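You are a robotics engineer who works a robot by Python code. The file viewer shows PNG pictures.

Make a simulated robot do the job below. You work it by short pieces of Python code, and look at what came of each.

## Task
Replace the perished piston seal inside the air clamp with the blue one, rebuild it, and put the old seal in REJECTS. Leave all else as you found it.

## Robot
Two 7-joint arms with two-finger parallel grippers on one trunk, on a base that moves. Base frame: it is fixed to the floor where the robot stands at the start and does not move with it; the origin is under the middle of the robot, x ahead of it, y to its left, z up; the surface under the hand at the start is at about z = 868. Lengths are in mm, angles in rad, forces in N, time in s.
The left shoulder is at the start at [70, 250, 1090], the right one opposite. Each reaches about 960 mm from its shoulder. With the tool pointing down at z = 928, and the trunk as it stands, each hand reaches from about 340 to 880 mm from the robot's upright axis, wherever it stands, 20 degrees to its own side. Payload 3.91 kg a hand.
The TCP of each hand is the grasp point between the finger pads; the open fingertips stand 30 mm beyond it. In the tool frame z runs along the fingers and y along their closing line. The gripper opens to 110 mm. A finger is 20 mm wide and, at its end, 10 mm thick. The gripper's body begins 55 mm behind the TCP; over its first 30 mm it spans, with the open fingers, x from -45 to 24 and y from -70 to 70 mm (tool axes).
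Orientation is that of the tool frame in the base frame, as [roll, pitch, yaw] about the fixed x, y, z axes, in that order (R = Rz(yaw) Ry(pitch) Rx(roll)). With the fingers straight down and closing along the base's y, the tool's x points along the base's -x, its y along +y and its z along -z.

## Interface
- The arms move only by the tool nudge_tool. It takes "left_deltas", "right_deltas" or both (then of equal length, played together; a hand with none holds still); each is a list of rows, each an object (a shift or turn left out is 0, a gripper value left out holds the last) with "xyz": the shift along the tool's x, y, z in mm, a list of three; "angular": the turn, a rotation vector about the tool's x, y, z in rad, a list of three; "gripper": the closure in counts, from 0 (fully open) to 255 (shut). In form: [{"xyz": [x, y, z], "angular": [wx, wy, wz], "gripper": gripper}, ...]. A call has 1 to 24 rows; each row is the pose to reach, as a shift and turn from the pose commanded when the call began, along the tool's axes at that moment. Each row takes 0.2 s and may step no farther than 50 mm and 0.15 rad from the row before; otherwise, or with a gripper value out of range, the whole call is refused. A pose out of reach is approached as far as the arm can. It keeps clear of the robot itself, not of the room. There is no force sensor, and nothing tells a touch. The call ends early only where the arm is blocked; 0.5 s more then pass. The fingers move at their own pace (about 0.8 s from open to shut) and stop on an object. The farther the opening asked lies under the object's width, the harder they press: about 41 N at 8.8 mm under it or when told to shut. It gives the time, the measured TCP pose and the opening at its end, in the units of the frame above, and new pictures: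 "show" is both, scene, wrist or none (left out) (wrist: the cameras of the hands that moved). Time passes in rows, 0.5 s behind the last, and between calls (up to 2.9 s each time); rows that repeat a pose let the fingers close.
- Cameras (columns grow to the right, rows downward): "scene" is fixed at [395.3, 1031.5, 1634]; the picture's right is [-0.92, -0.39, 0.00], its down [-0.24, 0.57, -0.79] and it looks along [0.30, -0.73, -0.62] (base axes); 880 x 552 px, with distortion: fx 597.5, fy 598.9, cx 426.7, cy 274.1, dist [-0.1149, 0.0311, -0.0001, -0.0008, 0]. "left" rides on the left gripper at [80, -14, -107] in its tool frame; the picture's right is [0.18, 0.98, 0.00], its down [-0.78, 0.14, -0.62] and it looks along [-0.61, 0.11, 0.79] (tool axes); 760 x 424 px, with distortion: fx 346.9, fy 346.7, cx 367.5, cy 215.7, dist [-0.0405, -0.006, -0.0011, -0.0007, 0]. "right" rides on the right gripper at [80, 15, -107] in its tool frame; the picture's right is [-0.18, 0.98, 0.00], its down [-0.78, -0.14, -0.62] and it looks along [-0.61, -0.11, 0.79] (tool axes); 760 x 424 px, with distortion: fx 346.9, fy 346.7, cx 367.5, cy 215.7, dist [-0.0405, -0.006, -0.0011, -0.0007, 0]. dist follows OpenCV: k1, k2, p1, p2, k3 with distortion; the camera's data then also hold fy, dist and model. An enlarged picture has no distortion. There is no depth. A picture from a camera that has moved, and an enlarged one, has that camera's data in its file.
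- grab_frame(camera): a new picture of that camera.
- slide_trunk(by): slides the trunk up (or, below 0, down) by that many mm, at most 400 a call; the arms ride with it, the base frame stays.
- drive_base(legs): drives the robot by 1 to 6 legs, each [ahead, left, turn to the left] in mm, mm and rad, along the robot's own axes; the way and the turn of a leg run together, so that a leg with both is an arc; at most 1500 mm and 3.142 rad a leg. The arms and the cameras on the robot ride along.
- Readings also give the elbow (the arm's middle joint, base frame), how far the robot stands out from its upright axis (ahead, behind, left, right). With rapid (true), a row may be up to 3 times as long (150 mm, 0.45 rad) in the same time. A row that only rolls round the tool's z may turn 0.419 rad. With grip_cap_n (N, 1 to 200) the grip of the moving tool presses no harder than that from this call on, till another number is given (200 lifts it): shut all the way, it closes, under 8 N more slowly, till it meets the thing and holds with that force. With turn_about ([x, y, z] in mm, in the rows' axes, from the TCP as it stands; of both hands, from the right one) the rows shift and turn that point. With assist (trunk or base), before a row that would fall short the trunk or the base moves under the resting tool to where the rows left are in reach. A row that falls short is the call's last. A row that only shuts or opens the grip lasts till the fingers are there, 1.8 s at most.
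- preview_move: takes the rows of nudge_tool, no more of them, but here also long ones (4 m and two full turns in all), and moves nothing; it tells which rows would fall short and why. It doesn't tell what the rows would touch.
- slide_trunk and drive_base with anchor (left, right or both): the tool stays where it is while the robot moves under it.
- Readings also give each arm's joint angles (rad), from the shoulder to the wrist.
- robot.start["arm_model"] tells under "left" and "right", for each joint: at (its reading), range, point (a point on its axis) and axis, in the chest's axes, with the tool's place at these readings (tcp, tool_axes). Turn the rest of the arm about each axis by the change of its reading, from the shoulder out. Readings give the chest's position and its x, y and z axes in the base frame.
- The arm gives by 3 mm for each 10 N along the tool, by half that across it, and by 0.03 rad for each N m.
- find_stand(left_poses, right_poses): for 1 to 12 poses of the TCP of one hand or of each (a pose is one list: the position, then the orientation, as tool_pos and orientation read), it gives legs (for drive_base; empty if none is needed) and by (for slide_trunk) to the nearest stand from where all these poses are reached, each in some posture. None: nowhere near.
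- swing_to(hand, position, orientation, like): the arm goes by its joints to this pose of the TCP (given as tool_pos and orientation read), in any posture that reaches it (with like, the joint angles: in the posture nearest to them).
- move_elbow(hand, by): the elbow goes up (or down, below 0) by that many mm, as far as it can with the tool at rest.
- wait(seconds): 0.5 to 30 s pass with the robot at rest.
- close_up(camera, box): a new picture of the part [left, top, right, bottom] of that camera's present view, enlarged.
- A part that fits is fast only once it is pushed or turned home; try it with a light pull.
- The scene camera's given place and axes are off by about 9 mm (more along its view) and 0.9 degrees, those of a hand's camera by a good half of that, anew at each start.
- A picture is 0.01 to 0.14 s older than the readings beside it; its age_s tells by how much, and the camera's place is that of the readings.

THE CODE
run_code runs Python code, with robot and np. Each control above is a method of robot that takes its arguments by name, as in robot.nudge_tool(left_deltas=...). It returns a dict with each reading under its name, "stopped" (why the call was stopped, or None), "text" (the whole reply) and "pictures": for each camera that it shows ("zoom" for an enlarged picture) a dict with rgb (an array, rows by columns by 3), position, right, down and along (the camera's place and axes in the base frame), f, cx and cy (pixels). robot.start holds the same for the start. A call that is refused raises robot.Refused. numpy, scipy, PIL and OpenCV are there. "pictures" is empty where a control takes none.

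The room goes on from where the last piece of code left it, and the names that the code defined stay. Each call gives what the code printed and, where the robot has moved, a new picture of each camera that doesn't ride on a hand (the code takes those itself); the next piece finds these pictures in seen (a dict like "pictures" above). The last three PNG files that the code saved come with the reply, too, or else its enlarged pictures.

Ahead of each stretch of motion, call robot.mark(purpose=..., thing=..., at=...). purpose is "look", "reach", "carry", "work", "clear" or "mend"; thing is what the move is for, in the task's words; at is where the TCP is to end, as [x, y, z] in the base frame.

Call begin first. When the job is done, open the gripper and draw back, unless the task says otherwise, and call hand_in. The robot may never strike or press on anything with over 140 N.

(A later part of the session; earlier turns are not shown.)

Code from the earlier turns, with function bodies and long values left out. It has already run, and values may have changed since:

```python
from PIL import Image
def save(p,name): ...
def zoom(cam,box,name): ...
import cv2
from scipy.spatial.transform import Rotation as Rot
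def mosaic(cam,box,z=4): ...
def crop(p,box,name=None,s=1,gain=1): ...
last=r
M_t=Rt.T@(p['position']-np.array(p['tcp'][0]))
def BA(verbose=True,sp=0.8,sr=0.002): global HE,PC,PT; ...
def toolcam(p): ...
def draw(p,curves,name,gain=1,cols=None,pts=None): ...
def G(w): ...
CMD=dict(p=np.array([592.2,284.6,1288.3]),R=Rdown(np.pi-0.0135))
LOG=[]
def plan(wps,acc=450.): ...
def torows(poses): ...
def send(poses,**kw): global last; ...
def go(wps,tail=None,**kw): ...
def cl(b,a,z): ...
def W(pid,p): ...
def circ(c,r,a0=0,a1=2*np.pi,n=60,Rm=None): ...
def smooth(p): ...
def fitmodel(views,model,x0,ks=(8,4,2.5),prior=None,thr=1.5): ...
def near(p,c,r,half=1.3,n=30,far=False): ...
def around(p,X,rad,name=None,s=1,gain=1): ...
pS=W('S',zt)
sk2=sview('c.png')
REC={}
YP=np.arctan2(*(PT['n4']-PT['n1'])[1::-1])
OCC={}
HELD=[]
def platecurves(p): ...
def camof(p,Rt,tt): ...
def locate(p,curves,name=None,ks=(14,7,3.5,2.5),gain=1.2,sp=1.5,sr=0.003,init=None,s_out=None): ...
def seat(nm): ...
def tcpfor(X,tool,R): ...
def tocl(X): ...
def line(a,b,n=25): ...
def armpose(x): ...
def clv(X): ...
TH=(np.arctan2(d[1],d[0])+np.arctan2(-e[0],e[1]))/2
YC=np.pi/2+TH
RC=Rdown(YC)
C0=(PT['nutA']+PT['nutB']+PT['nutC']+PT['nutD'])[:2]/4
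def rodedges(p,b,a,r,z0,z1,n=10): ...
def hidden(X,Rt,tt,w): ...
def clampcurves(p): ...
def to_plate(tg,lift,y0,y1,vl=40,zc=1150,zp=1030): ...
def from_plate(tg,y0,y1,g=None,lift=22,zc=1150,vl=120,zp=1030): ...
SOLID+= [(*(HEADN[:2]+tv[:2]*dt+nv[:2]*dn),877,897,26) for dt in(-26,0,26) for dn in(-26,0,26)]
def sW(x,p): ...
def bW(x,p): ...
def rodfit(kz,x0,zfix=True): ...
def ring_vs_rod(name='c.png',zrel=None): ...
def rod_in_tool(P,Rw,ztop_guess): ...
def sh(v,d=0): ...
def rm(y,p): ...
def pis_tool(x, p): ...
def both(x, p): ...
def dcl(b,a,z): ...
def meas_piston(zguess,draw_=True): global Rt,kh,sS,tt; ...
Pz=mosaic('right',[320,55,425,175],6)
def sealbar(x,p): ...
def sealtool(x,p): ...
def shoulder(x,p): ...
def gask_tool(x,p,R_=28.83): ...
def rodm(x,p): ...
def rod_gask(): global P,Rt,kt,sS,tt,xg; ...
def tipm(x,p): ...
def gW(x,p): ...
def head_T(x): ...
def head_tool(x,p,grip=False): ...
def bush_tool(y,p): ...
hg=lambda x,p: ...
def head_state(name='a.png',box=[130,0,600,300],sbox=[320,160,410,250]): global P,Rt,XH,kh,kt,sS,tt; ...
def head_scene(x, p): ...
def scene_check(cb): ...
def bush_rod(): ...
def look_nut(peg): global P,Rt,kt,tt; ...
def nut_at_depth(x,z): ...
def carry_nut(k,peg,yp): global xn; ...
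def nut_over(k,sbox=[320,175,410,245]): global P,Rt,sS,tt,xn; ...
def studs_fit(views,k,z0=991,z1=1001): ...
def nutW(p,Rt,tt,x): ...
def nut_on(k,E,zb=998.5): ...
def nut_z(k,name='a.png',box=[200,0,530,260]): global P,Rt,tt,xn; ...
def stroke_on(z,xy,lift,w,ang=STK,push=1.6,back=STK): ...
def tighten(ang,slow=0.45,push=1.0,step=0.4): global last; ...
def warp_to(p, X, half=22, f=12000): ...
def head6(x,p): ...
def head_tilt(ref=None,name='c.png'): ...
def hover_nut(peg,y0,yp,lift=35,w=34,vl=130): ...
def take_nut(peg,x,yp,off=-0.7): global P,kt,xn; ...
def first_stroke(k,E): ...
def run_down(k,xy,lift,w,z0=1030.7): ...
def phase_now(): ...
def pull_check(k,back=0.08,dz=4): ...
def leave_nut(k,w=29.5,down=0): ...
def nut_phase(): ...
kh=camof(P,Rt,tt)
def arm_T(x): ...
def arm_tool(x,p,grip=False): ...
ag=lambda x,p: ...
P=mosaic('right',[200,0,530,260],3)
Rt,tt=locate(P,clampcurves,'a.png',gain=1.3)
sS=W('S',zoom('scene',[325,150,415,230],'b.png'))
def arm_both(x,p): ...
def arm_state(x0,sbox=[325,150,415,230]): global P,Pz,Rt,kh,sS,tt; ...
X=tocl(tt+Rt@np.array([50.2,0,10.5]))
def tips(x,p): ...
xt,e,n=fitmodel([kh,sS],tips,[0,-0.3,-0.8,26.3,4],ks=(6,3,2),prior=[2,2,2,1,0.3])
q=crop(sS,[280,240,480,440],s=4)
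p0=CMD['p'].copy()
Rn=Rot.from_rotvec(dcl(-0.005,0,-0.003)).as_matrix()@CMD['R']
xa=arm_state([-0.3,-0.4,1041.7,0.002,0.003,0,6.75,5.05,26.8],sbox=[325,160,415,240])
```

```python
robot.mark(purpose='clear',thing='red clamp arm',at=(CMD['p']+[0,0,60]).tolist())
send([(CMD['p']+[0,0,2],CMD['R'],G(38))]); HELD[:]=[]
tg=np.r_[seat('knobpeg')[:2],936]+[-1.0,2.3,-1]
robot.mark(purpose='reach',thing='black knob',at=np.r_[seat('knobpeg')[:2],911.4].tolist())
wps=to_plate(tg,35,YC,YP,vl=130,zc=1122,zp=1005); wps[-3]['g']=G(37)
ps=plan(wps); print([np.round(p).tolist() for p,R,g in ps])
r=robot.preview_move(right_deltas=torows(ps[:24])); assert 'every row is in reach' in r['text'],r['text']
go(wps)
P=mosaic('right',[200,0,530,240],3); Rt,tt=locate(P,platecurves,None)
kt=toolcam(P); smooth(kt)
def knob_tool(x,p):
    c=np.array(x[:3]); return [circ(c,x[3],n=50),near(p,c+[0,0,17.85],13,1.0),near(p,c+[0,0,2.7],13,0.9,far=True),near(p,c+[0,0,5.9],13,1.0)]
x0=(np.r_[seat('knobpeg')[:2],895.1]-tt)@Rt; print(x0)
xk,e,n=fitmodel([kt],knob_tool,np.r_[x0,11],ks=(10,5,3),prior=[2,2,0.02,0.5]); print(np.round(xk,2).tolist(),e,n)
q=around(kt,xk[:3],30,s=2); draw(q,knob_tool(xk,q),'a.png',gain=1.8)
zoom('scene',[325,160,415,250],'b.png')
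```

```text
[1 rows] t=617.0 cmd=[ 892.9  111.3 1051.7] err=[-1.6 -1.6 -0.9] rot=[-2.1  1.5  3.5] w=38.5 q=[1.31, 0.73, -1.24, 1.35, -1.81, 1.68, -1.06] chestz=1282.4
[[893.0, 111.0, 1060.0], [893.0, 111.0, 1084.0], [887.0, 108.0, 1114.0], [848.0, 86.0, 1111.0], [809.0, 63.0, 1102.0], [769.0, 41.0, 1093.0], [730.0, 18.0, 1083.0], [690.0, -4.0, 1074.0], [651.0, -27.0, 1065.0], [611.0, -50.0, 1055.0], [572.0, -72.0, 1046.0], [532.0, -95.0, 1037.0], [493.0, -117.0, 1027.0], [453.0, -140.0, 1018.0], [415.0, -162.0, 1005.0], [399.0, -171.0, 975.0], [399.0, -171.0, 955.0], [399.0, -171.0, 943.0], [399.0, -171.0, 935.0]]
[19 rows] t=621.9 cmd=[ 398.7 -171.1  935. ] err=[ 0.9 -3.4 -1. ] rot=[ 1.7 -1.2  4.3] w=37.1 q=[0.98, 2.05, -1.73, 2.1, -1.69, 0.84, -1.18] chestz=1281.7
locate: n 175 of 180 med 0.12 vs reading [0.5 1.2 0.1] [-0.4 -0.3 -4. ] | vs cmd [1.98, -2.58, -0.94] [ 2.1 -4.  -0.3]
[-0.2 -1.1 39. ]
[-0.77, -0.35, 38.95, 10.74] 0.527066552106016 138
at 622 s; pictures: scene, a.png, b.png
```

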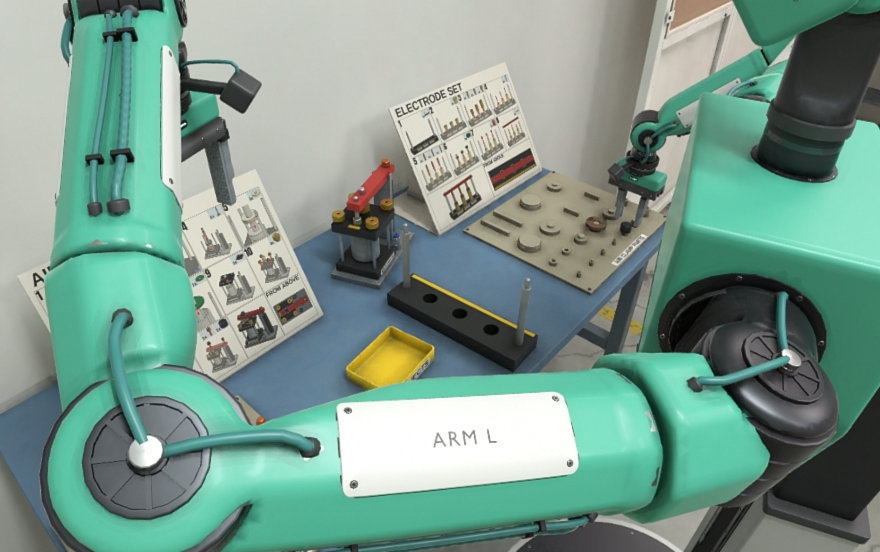

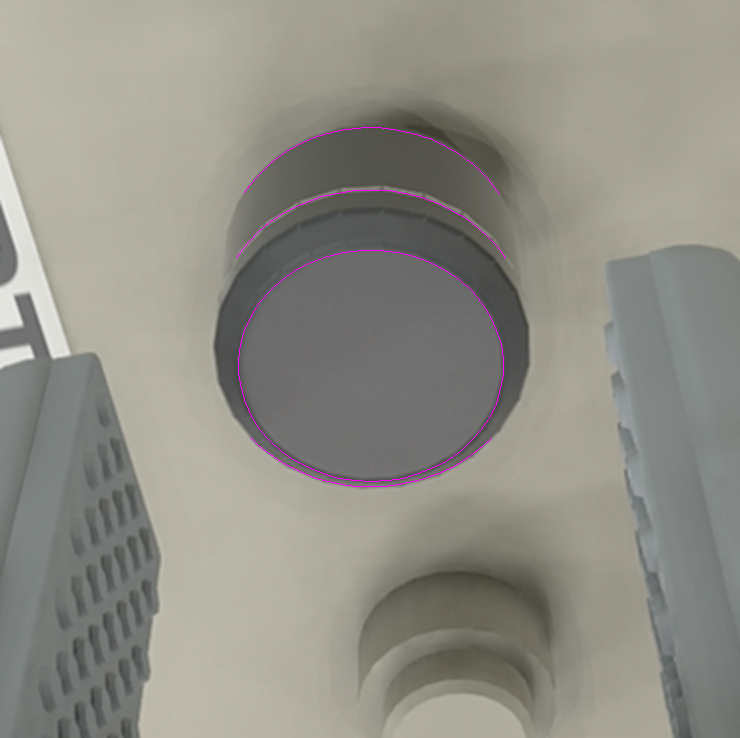

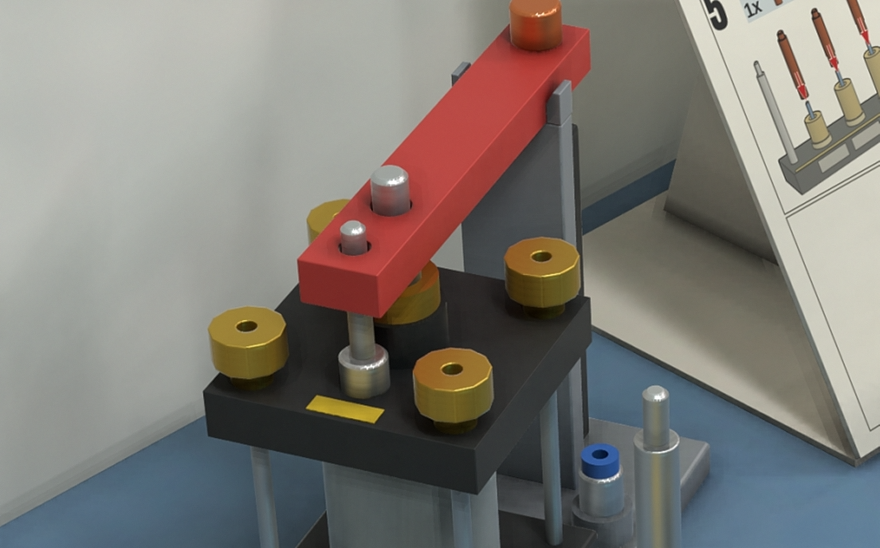

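```python
d=Rt@np.array([xk[0],xk[1],0]); d[2]=0
tg=CMD['p']+d+[0,0,-23.2]
go([dict(p=tg+[0,0,12],v=70,r=5),dict(p=tg,v=40)],tail=255); assert 24<last['right_width']<27
P=mosaic('right',[310,130,430,250],6); kt=toolcam(P); smooth(kt)
zk=last['right_tool_pos'][2]+0.2-895.1
xk,e,n=fitmodel([kt],knob_tool,[0,0,zk,10.8],ks=(16,8,4),prior=[2,0.5,0.3,0.3]); print(zk,np.round(xk,2).tolist(),e,n)
q=around(kt,xk[:3],25,s=1); draw(q,knob_tool(xk,q),'c.png',gain=1.8)
tg=tcpfor(cl(-0.2,-0.2,1060),(xk[0],0,xk[2]+17.85),RC)+[-0.4,-0.2,-1]
robot.mark(purpose='carry',thing='black knob',at=cl(0,0,1075.5).tolist())
wps=from_plate(tg,YP,YC,lift=12,zc=1135,vl=60,zp=995)
ps=plan(wps); print([np.round(p).tolist() for p,R,g in ps])
r=robot.preview_move(right_deltas=torows(ps[:24])); assert 'every row is in reach' in r['text'],r['text']
go(wps); OCC.pop('knobpeg',None); SOLID[:]=[s for s in SOLID if abs(s[0]-399.7)>0.1]
_hid1=hidden
def hidden(X,Rt,tt,w):
    h=_hid1(X,Rt,tt,w); c=tt+Rt@(M_t+HE[:3]); L=np.linalg.norm(X-c,axis=1)[:,None,None]
    Q=X[:,None]+(c-X)[:,None]/L*np.arange(1.5,260,1.5)[None,:,None]
    d=Q[...,:2]-C0; b=np.cos(TH)*d[...,0]+np.sin(TH)*d[...,1]; a=-np.sin(TH)*d[...,0]+np.cos(TH)*d[...,1]; z=Q[...,2]
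    return h|((np.abs(b)<15)&(a<40.5)&(a>-133)&(z>1026)&(z<1042)).any(1)
def knob_state():
    global P,Rt,tt,kh,sS,xk
    HELD[:]=[('cyl',xk[0],0,xk[2],xk[2]+18,13)]
    P=mosaic('right',[200,0,530,260],3); Rt,tt=locate(P,clampcurves,'a.png',gain=1.3)
    kt=toolcam(P); smooth(kt); y,e,n=fitmodel([kt],knob_tool,xk,ks=(6,3),prior=[2,0.5,0.05,0.3]); print('in hand',np.round(y,2).tolist(),round(e,2))
    kh=camof(P,Rt,tt); kh['cam']='right'; smooth(kh)
    sS=W('S',zoom('scene',[325,160,405,220],'b.png')); sS['cam']='scene'; smooth(sS)
    X=tocl(tt+Rt@np.array([xk[0],xk[1],xk[2]+17.85])); print('knob bottom',np.round(X,2).tolist()); return X
E=knob_state()
```

```text
[4 rows] t=623.3 cmd=[ 398.1 -171.7  911.8] err=[ 1.3 -3.1 -1.5] rot=[ 1.7 -1.2  4.3] w=25.2 q=[0.96, 2.0, -1.77, 2.07, -1.73, 0.79, -1.15] chestz=1281.7
15.399999999999977 [1.01, 0.05, 15.0, 10.55] 0.8041405984601531 144
[[398.0, -172.0, 920.0], [398.0, -172.0, 935.0], [399.0, -171.0, 967.0], [422.0, -155.0, 1000.0], [459.0, -131.0, 1014.0], [496.0, -106.0, 1026.0], [533.0, -81.0, 1038.0], [570.0, -56.0, 1050.0], [607.0, -31.0, 1061.0], [644.0, -6.0, 1073.0], [681.0, 19.0, 1085.0], [718.0, 44.0, 1097.0], [755.0, 69.0, 1109.0], [792.0, 94.0, 1121.0], [829.0, 119.0, 1132.0], [866.0, 144.0, 1144.0], [891.0, 160.0, 1131.0], [891.0, 160.0, 1111.0], [891.0, 160.0, 1100.0], [891.0, 160.0, 1092.0]]
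[20 rows] t=628.3 cmd=[ 890.6  160.3 1091.8] err=[-1.3 -1.8 -0. ] rot=[-0.   0.6  5.6] w=25.2 q=[1.4, 0.68, -1.28, 1.38, -1.74, 1.72, -0.97] chestz=1282.3
locate: n 113 of 137 med 0.21 vs reading [0.6 1.2 1.1] [ 1.  -0.2 -0.8] | vs cmd [0.13, -0.21, 1.13] [ 3.2 -1.8  3.7]
in hand [0.67, -0.07, 15.88, 10.94] 0.44
knob bottom [-0.38, -0.49, 1060.13]
at 628 s; pictures: scene, c.png, a.png, b.png
```

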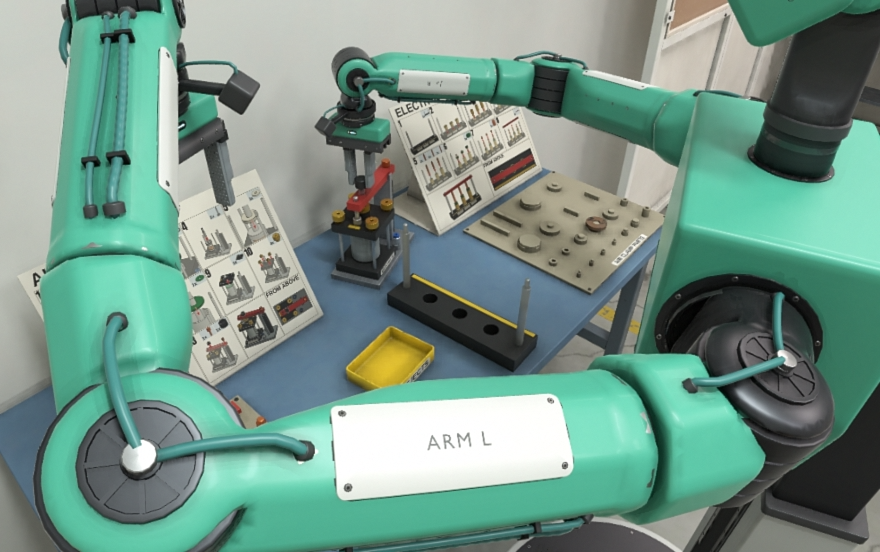

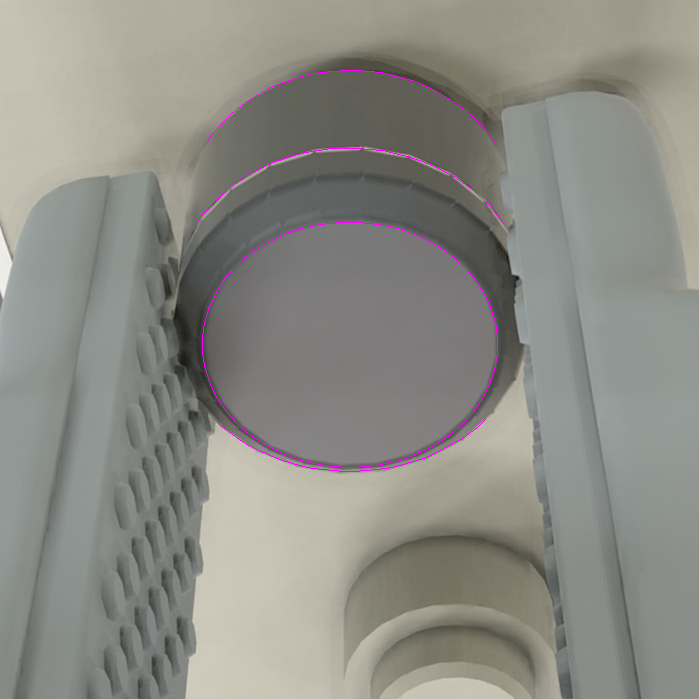

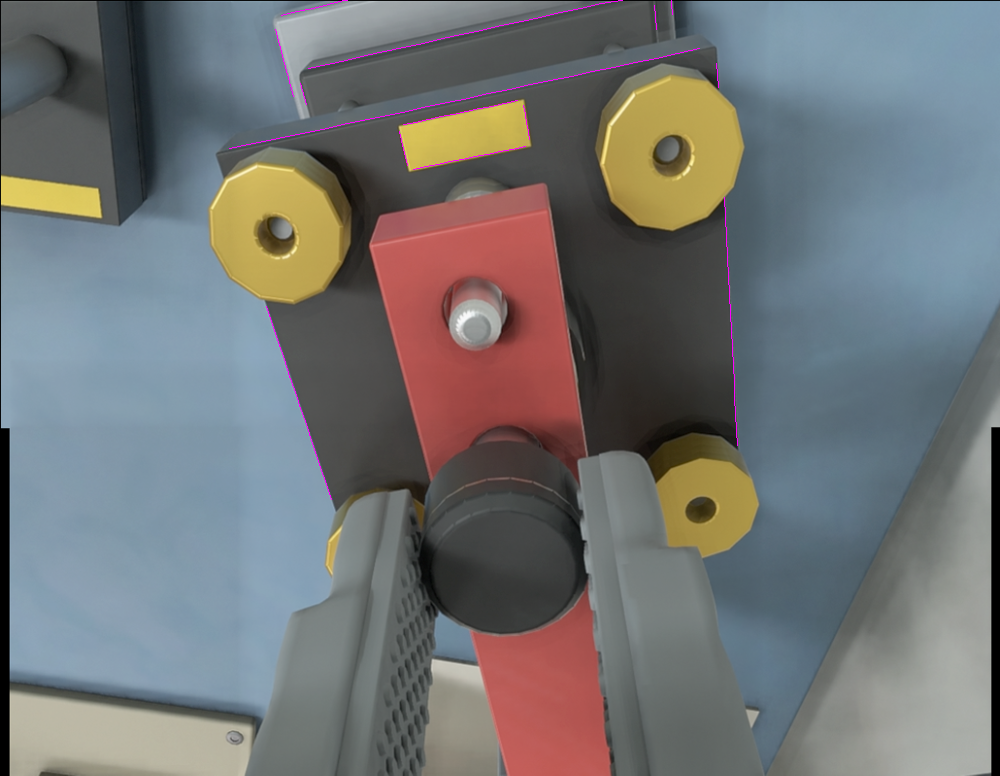

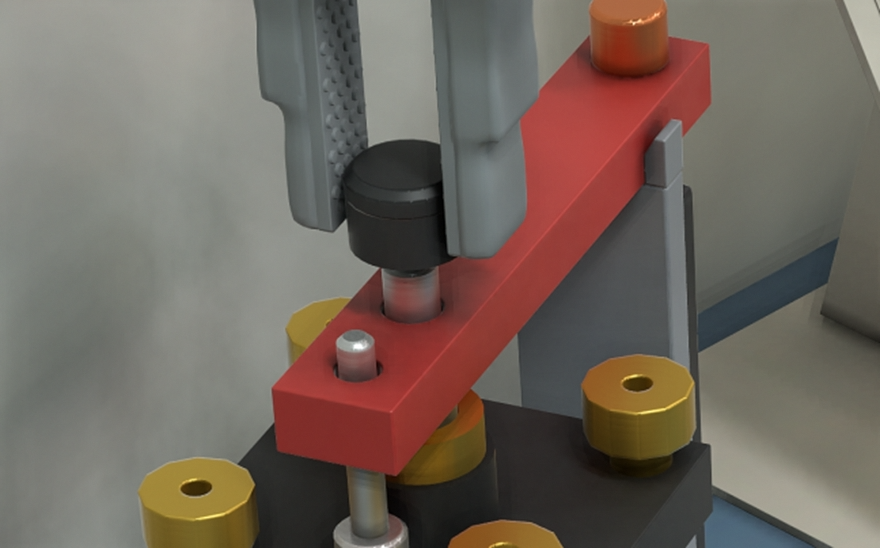

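```python
for L in LOG[:22]:
    r=L['r']; print(r['time_s'],np.round(tocl(L['p']),1).tolist(),'err z',round(r['right_tool_pos'][2]-L['p'][2],1),'w',r['right_width'])
for nm in ['sk','sk2','sk3']:
    pass
ims=[np.asarray(globals()[nm]['rgb']).astype(np.uint8) for nm in ('sk2','sk3')]
Image.fromarray(np.vstack(ims)).save('a.png'); save(pS,'b.png'); save(REC['knob']['pic'],'c.png')
```

```text
10.7 [-1.5, -0.0, 1125.0] err z 1.7 w 51.6
12.4 [0.0, -0.8, 1073.3] err z -2.1 w 27.7
13.9 [0.5, -1.6, 1077.1] err z -1.3 w 25.0
15.4 [0.2, -1.6, 1083.1] err z -1.3 w 25.0
20.5 [-508.1, -309.6, 945.0] err z -0.3 w 25.0
22.1 [-507.4, -310.2, 911.4] err z -0.1 w 25.0
22.7 [-506.7, -310.6, 911.8] err z 0.0 w 38.1
27.5 [0.6, -120.2, 1118.0] err z -0.8 w 31.9
29.2 [-0.2, -118.9, 1075.7] err z -3.2 w 16.2
30.7 [-0.2, -118.9, 1109.7] err z -2.1 w 16.2
32.7 [-0.2, -118.9, 1076.0] err z -1.6 w 16.2
33.4 [-0.2, -118.9, 1074.5] err z -1.0 w 41.3
35.4 [0.7, -52.1, 1056.3] err z -3.8 w 27.6
40.9 [-394.6, -398.4, 928.0] err z -2.6 w 27.6
42.0 [-395.7, -396.7, 906.8] err z 2.2 w 27.6
42.7 [-395.5, -396.3, 909.4] err z -0.1 w 27.6
43.3 [-395.5, -396.3, 909.4] err z -1.3 w 41.2
48.4 [-36.1, 35.8, 1070.0] err z -2.8 w 35.5
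50.1 [-36.0, 36.0, 1028.3] err z 0.9 w 23.2
50.7 [-36.0, 36.0, 1032.3] err z -3.1 w 23.2
58.1 [-36.0, 36.0, 1032.2] err z -2.7 w 23.2
63.0 [-35.0, 36.2, 1035.0] err z -5.1 w 23.2
at 628 s; pictures: a.png, b.png, c.png
```

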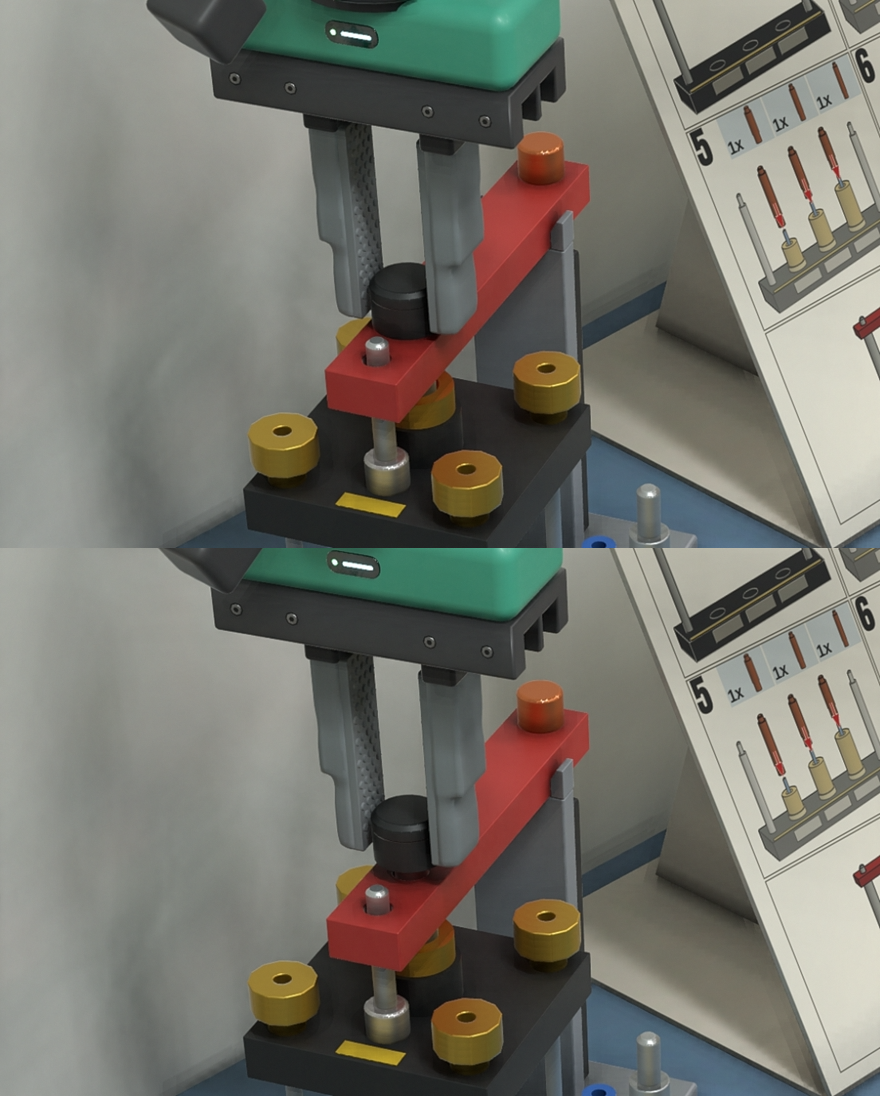

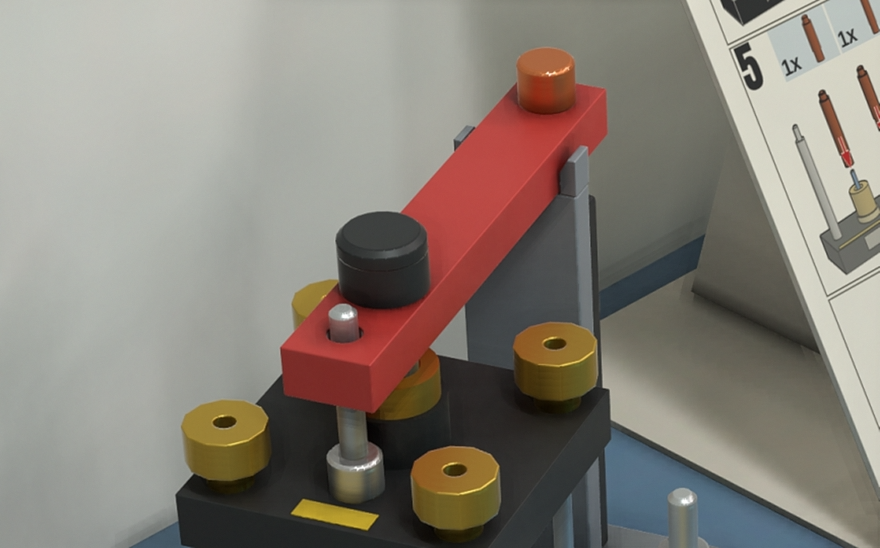

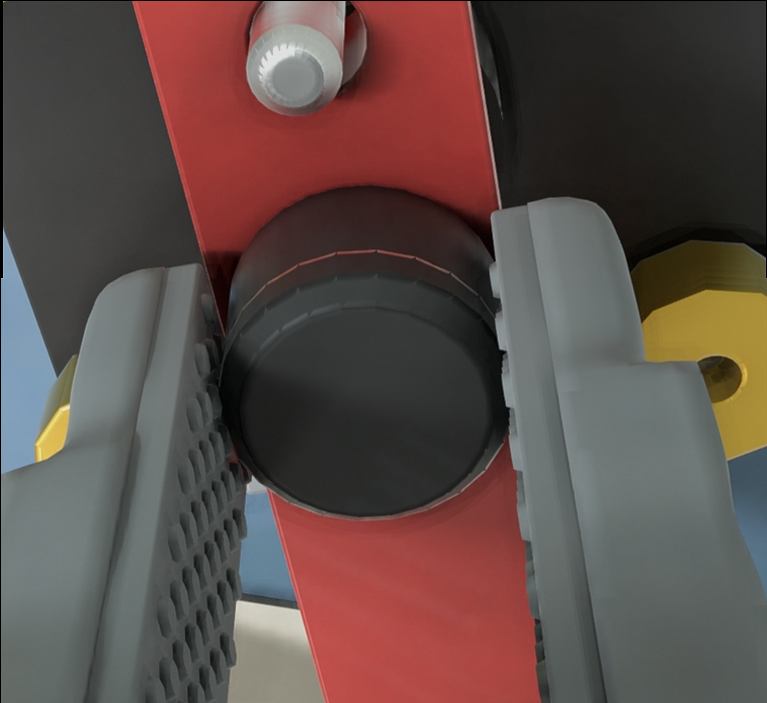

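```python
p0=CMD['p'].copy(); c=(0.1,0.25)
go([dict(p=p0+dcl(*c,-4.5),v=25),dict(p=p0+dcl(*c,-9),v=15),dict(p=p0+dcl(*c,-19.0),v=25)])
E=knob_state()
```

```text
[5 rows] t=629.6 cmd=[ 890.7  160.6 1072.8] err=[-0.2  0.2  4. ] rot=[ 2.2 -4.5  6.5] w=25.2 q=[1.38, 0.68, -1.28, 1.38, -1.75, 1.69, -0.97] chestz=1282.9
locate: n 118 of 137 med 0.22 vs reading [0.8 0.3 1.6] [ 1.5 -0.  -1. ] | vs cmd [0.61, -0.23, 5.21] [ 4.5 -5.1  4.4]
in hand [1.04, 0.06, 15.33, 10.89] 0.51
knob bottom [0.31, -0.25, 1045.21]
at 630 s; pictures: scene, a.png, b.png
```

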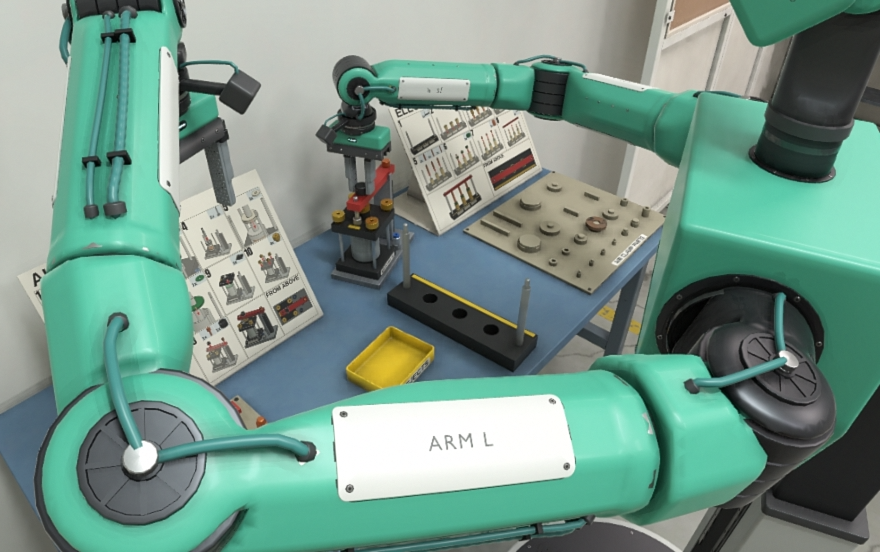

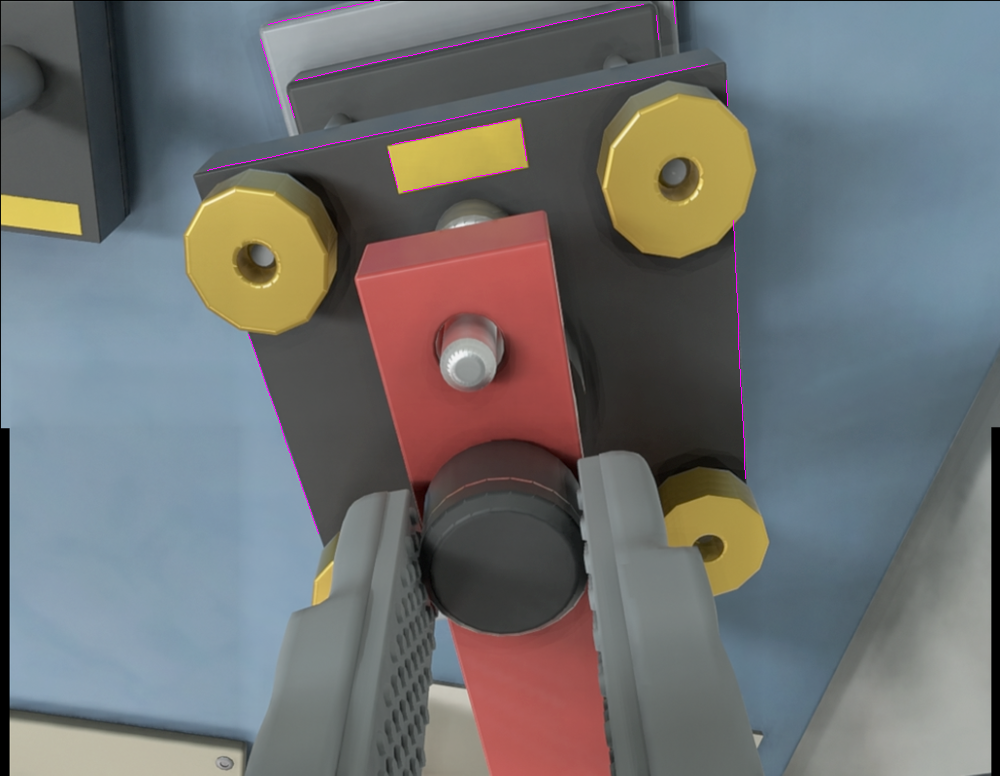

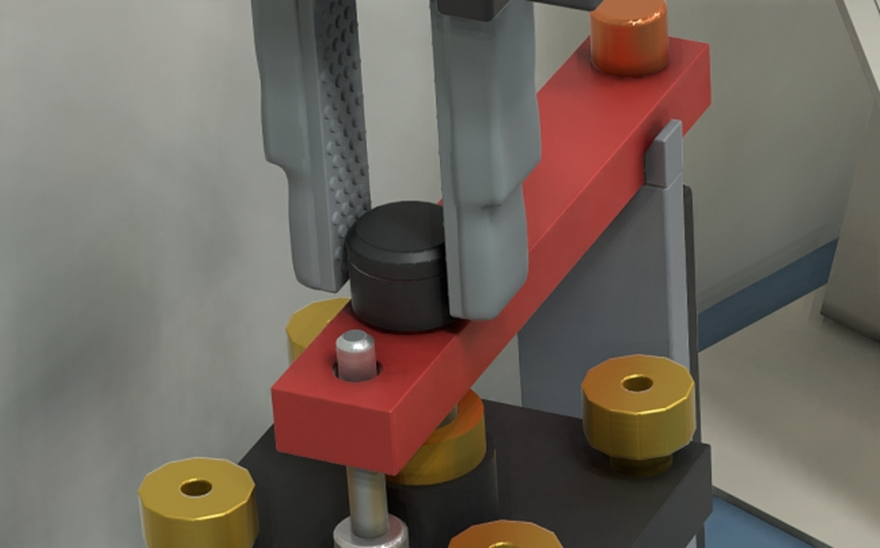

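```python
robot.mark(purpose='work',thing='black knob',at=cl(0,0,1074.5).tolist())
p0=CMD['p'].copy()
send([(p0+[0,0,-2],CMD['R'],None),(p0+[0,0,-4],CMD['R'],None),(p0+[0,0,-6],CMD['R'],None)])
E=knob_state()
for L in LOG:
    r=L['r']
    if 275<r['time_s']<300: print(r['time_s'],np.round(tocl(L['p']),1).tolist(),'err z',round(r['right_tool_pos'][2]-L['p'][2],1),'w',r['right_width'])
```

```text
[3 rows] t=630.4 cmd=[ 890.7  160.6 1066.8] err=[-0.2  0.4  8.5] rot=[ 2.2 -4.5  6.5] w=25.2 q=[1.37, 0.67, -1.28, 1.37, -1.76, 1.69, -0.97] chestz=1282.9
locate: n 116 of 140 med 0.23 vs reading [0.6 0.  0.9] [ 1.1  0.4 -1.2] | vs cmd [0.4, 0.49, 10.11] [ 4.3 -5.2  4.3]
in hand [0.73, -0.05, 15.85, 10.95] 0.43
knob bottom [0.14, 0.47, 1044.12]
275.1 [0.0, 0.0, 1020.2] err z -1.1 w 95.9
281.0 [-229.7, -243.5, 938.0] err z 1.2 w 95.9
282.2 [-229.1, -243.7, 910.7] err z 2.5 w 95.9
282.8 [-229.1, -243.7, 910.7] err z 1.9 w 105.9
286.9 [0.8, -0.3, 1072.0] err z -0.9 w 30.1
288.8 [2.6, -0.8, 1015.4] err z 0.3 w 15.4
289.7 [2.6, -0.8, 1020.4] err z -1.2 w 15.4
291.5 [1.5, -0.8, 1056.4] err z 0.6 w 15.4
292.9 [0.7, -0.8, 1090.4] err z -0.4 w 15.4
298.5 [-315.2, -459.1, 1008.9] err z 2.4 w 15.4
at 630 s; pictures: scene, a.png, b.png
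```

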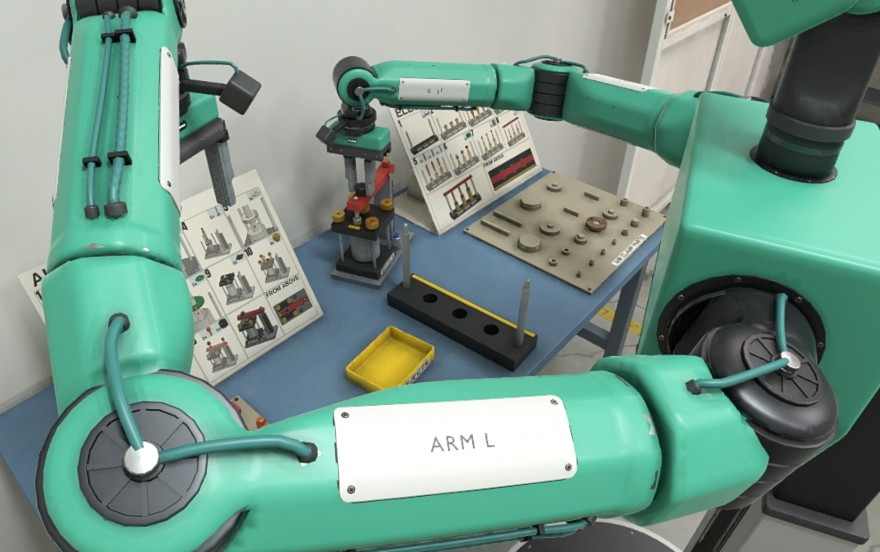

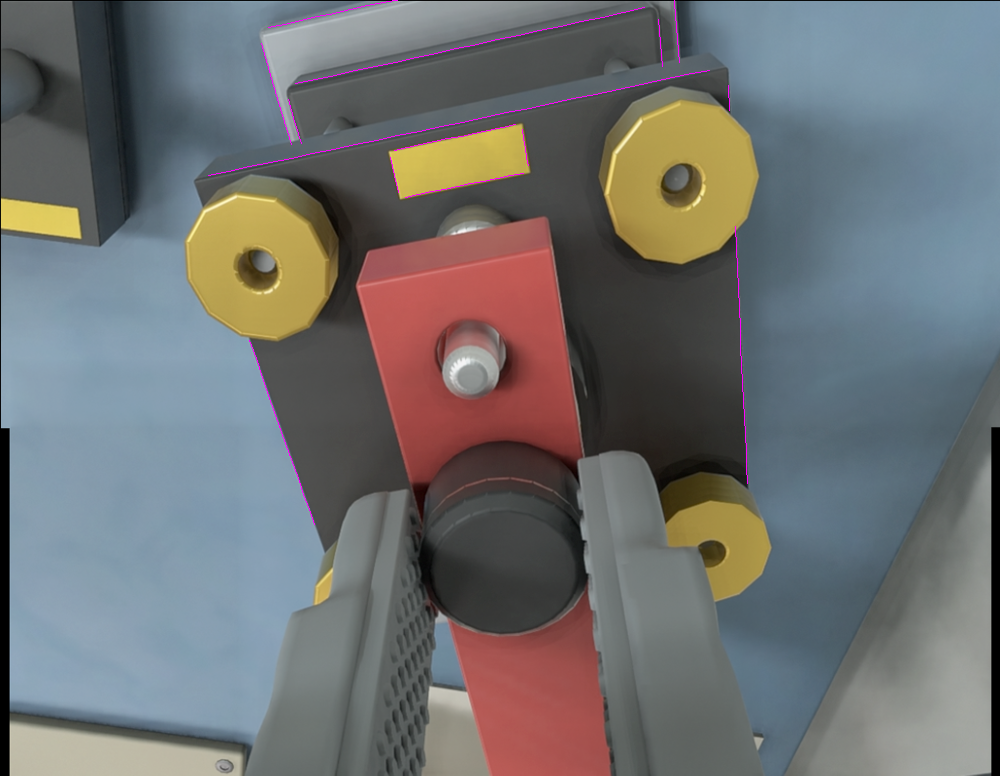

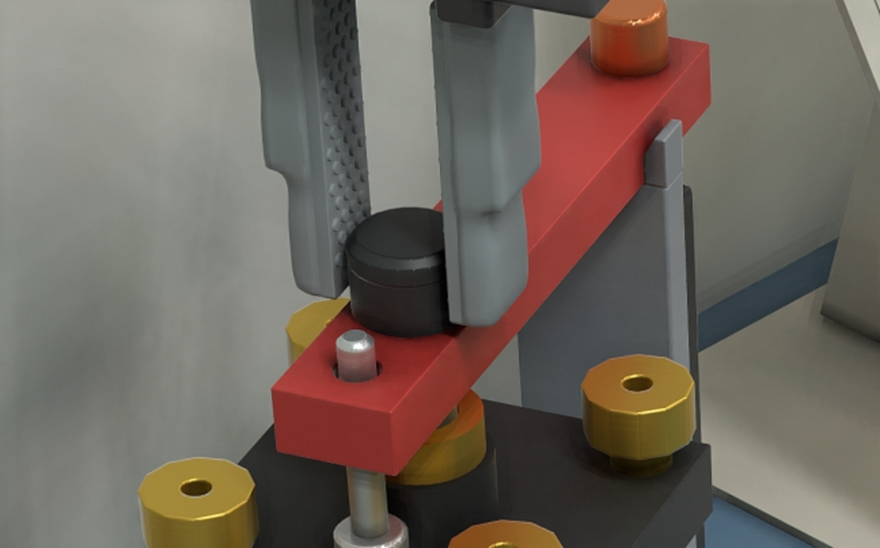

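```python
sK=W('S',zoom('scene',[335,165,395,210],'b.png')); sK['cam']='scene'; smooth(sK)
X=cl(0,0,1047)
ims=[warp_to(p,X,half=32,f=9000) for p in (pS,sk2,sK)]
Image.fromarray((255*(np.hstack(ims)/255.)**(1/2.0)).astype(np.uint8)).save('a.png')
d=np.stack([ims[1].mean(2),ims[2].mean(2),ims[2].mean(2)],2); d=cv2.resize(d,None,fx=2,fy=2,interpolation=cv2.INTER_CUBIC).clip(0,255)
Image.fromarray((255*(d/255.)**(1/2.0)).astype(np.uint8)).save('c.png')
```

```text
at 630 s; pictures: b.png, a.png, c.png
```

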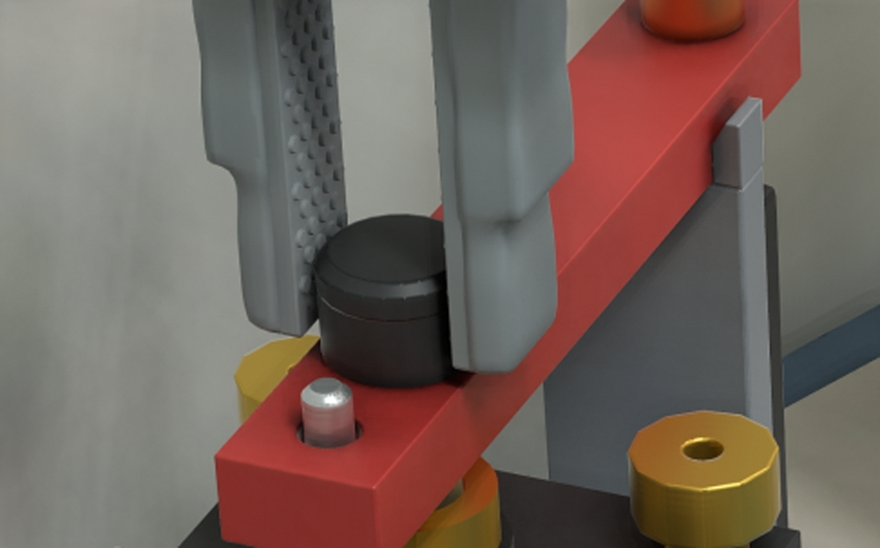

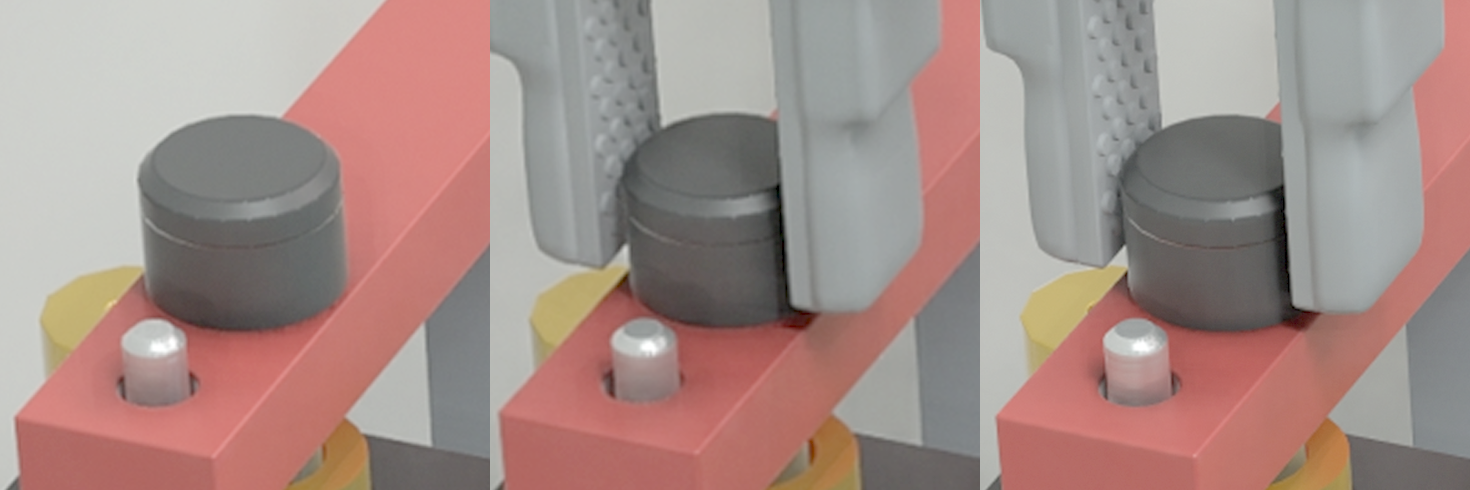

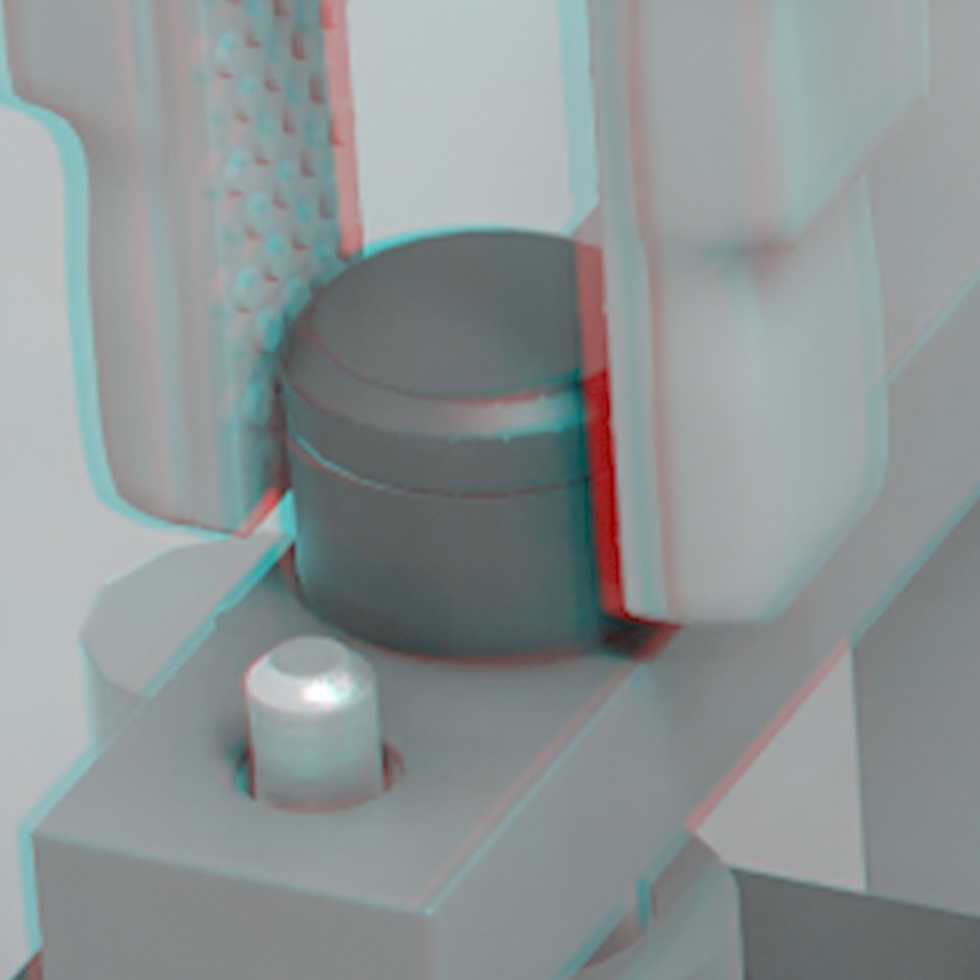

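```python
p0=CMD['p'].copy()
send([(np.r_[p0[:2],1073.0],CMD['R'],None),(np.r_[p0[:2],1078.2],CMD['R'],None)])
E=knob_state(); print(tocl(tt))
sK2=W('S',zoom('scene',[335,165,395,210],'b.png'))
X=cl(0,0,1047); ims=[warp_to(p,X,half=32,f=9000) for p in (pS,sK,sK2)]
Image.fromarray((255*(np.hstack(ims)/255.)**(1/2.0)).astype(np.uint8)).save('a.png')
d=np.stack([ims[1].mean(2),ims[2].mean(2),ims[2].mean(2)],2); d=cv2.resize(d,None,fx=2,fy=2,interpolation=cv2.INTER_CUBIC).clip(0,255)
Image.fromarray((255*(d/255.)**(1/2.0)).astype(np.uint8)).save('c.png')
```

```text
[2 rows] t=631.1 cmd=[ 890.7  160.6 1078.2] err=[-0.7  0.2 -2.4] rot=[ 2.  -0.5  6.6] w=25.2 q=[1.38, 0.68, -1.28, 1.38, -1.75, 1.7, -0.97] chestz=1281.4
locate: n 116 of 139 med 0.22 vs reading [ 0.8 -0.2  1.3] [ 1.6  0.3 -1.5] | vs cmd [0.63, -0.11, -1.0] [ 5.4 -2.   4.4]
in hand [0.68, -0.06, 15.91, 10.94] 0.45
knob bottom [0.23, -0.09, 1044.36]
[   0.1   -1.3 1077.2]
at 631 s; pictures: scene, b.png, a.png, c.png
```

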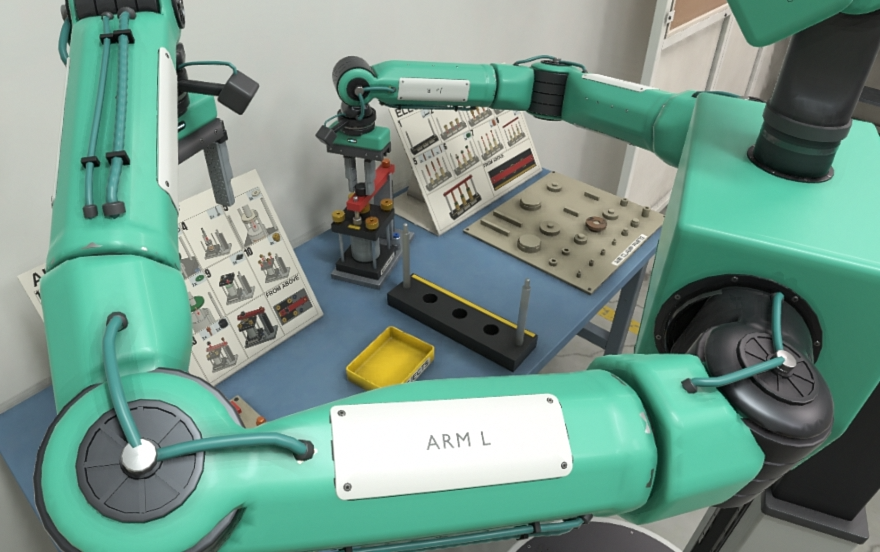

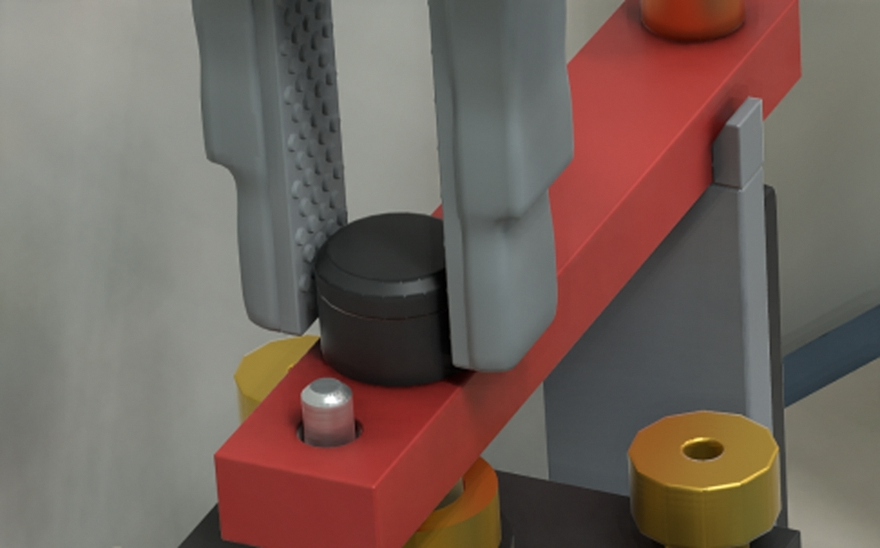

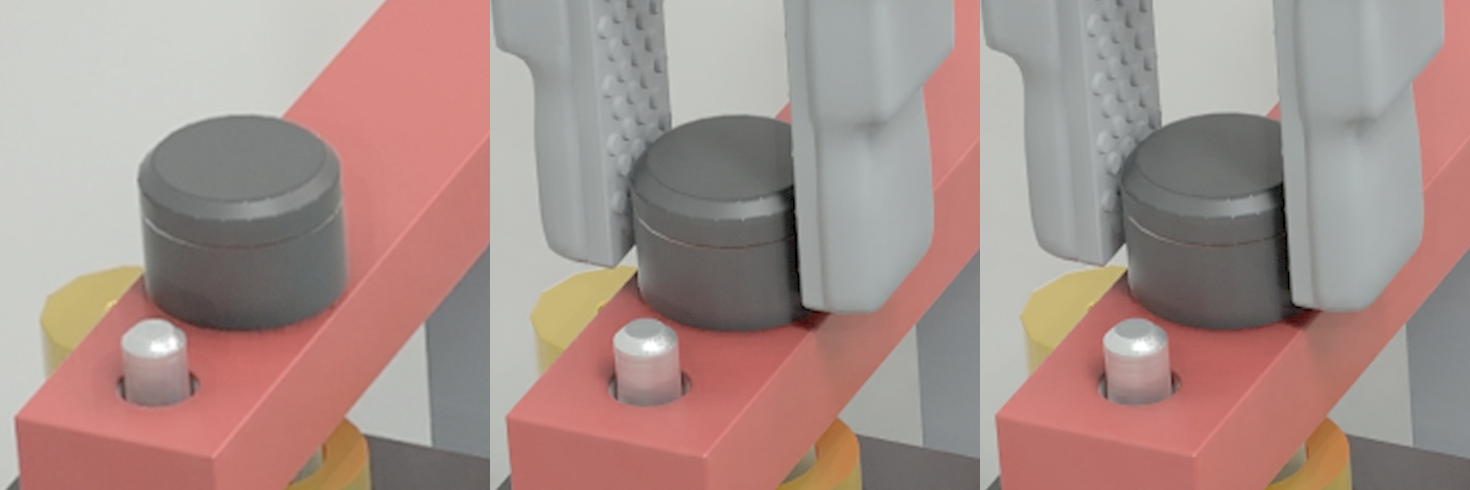

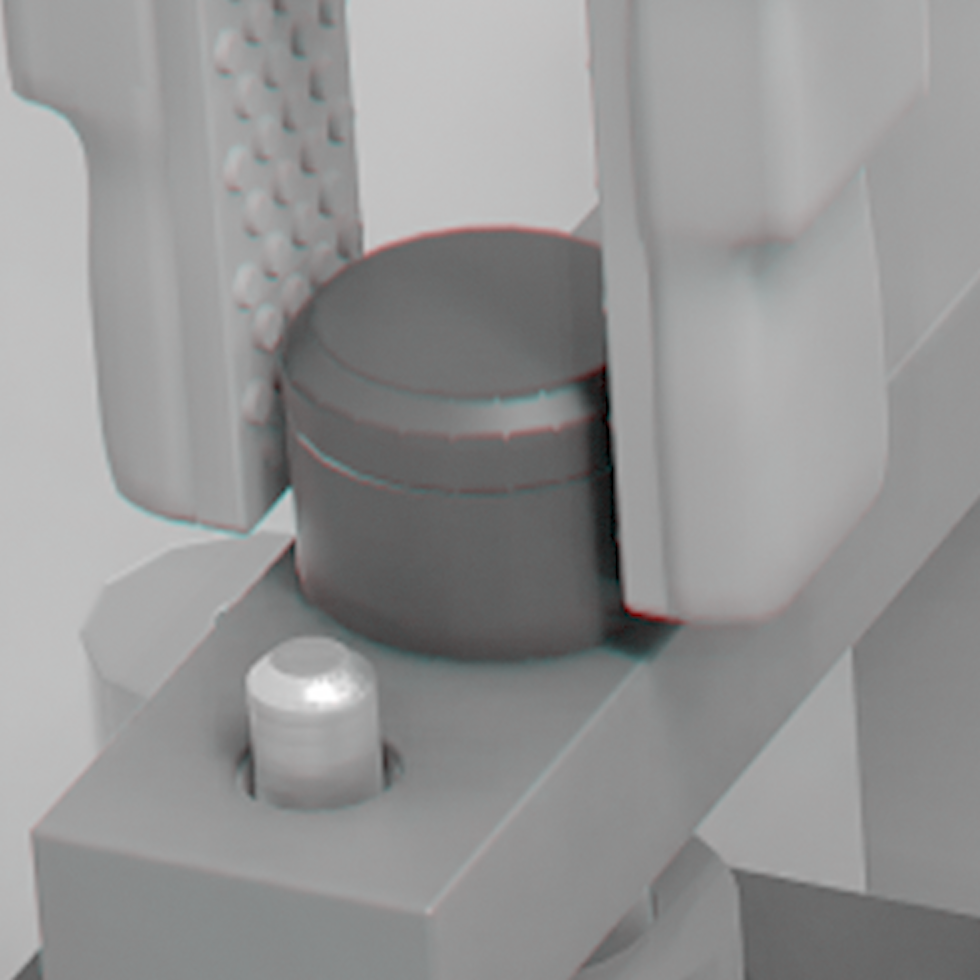

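```python
o=REC['piston']['out']; so=dict(o[3]); so=W('S',so); so['cam']='scene'; so.pop('sm',None); smooth(so)
ko_=camof(dict(o[0]),o[1],o[2]); ko_['cam']='right'; ko_.pop('sm',None); smooth(ko_)
def oldstack(x,p):
    sc=p['cam']=='scene'; pb=cl(x[0],x[1],x[2]); g=cl(x[3],x[4],x[5])
    C=[near(p,pb,24.3,1.2 if sc else 0.85),near(p,g,28.85,2.3 if sc else 1.9,n=60),near(p,g-[0,0,4],28.85,1.2 if sc else 0.9)]
    if sc: C+=rodedges(p,x[0],x[1],24.3,x[2]+2,x[2]+10,6)+[near(p,cl(x[0],x[1],x[6]),24.3,1.0)]
    return C
x,e,n=fitmodel([so,ko_],oldstack,[0.3,-0.3,988,0.3,-0.3,1022,1010],ks=(8,4,2.5),prior=[2,2,3,2,2,3,3]); print(np.round(x,2).tolist(),e,n,'gasket top - piston bottom',round(x[5]-x[2],2),'old seal bottom - piston bottom',round(x[6]-x[2],2))
q=around(so,cl(0,0,1003),40,s=3); draw(q,oldstack(x,q),'a.png',gain=1.3)
print('blue: seal top - piston bottom was',1007.84-977.86,1001.68-971.63,999.07-969.03)
```

```text
[-0.58, 1.06, 988.5, 0.14, 0.75, 1022.53, 1010.63] 0.2370626259680598 287 gasket top - piston bottom 34.03 old seal bottom - piston bottom 22.13
blue: seal top - piston bottom was 29.980000000000018 30.049999999999955 30.040000000000077
at 631 s; pictures: a.png
```

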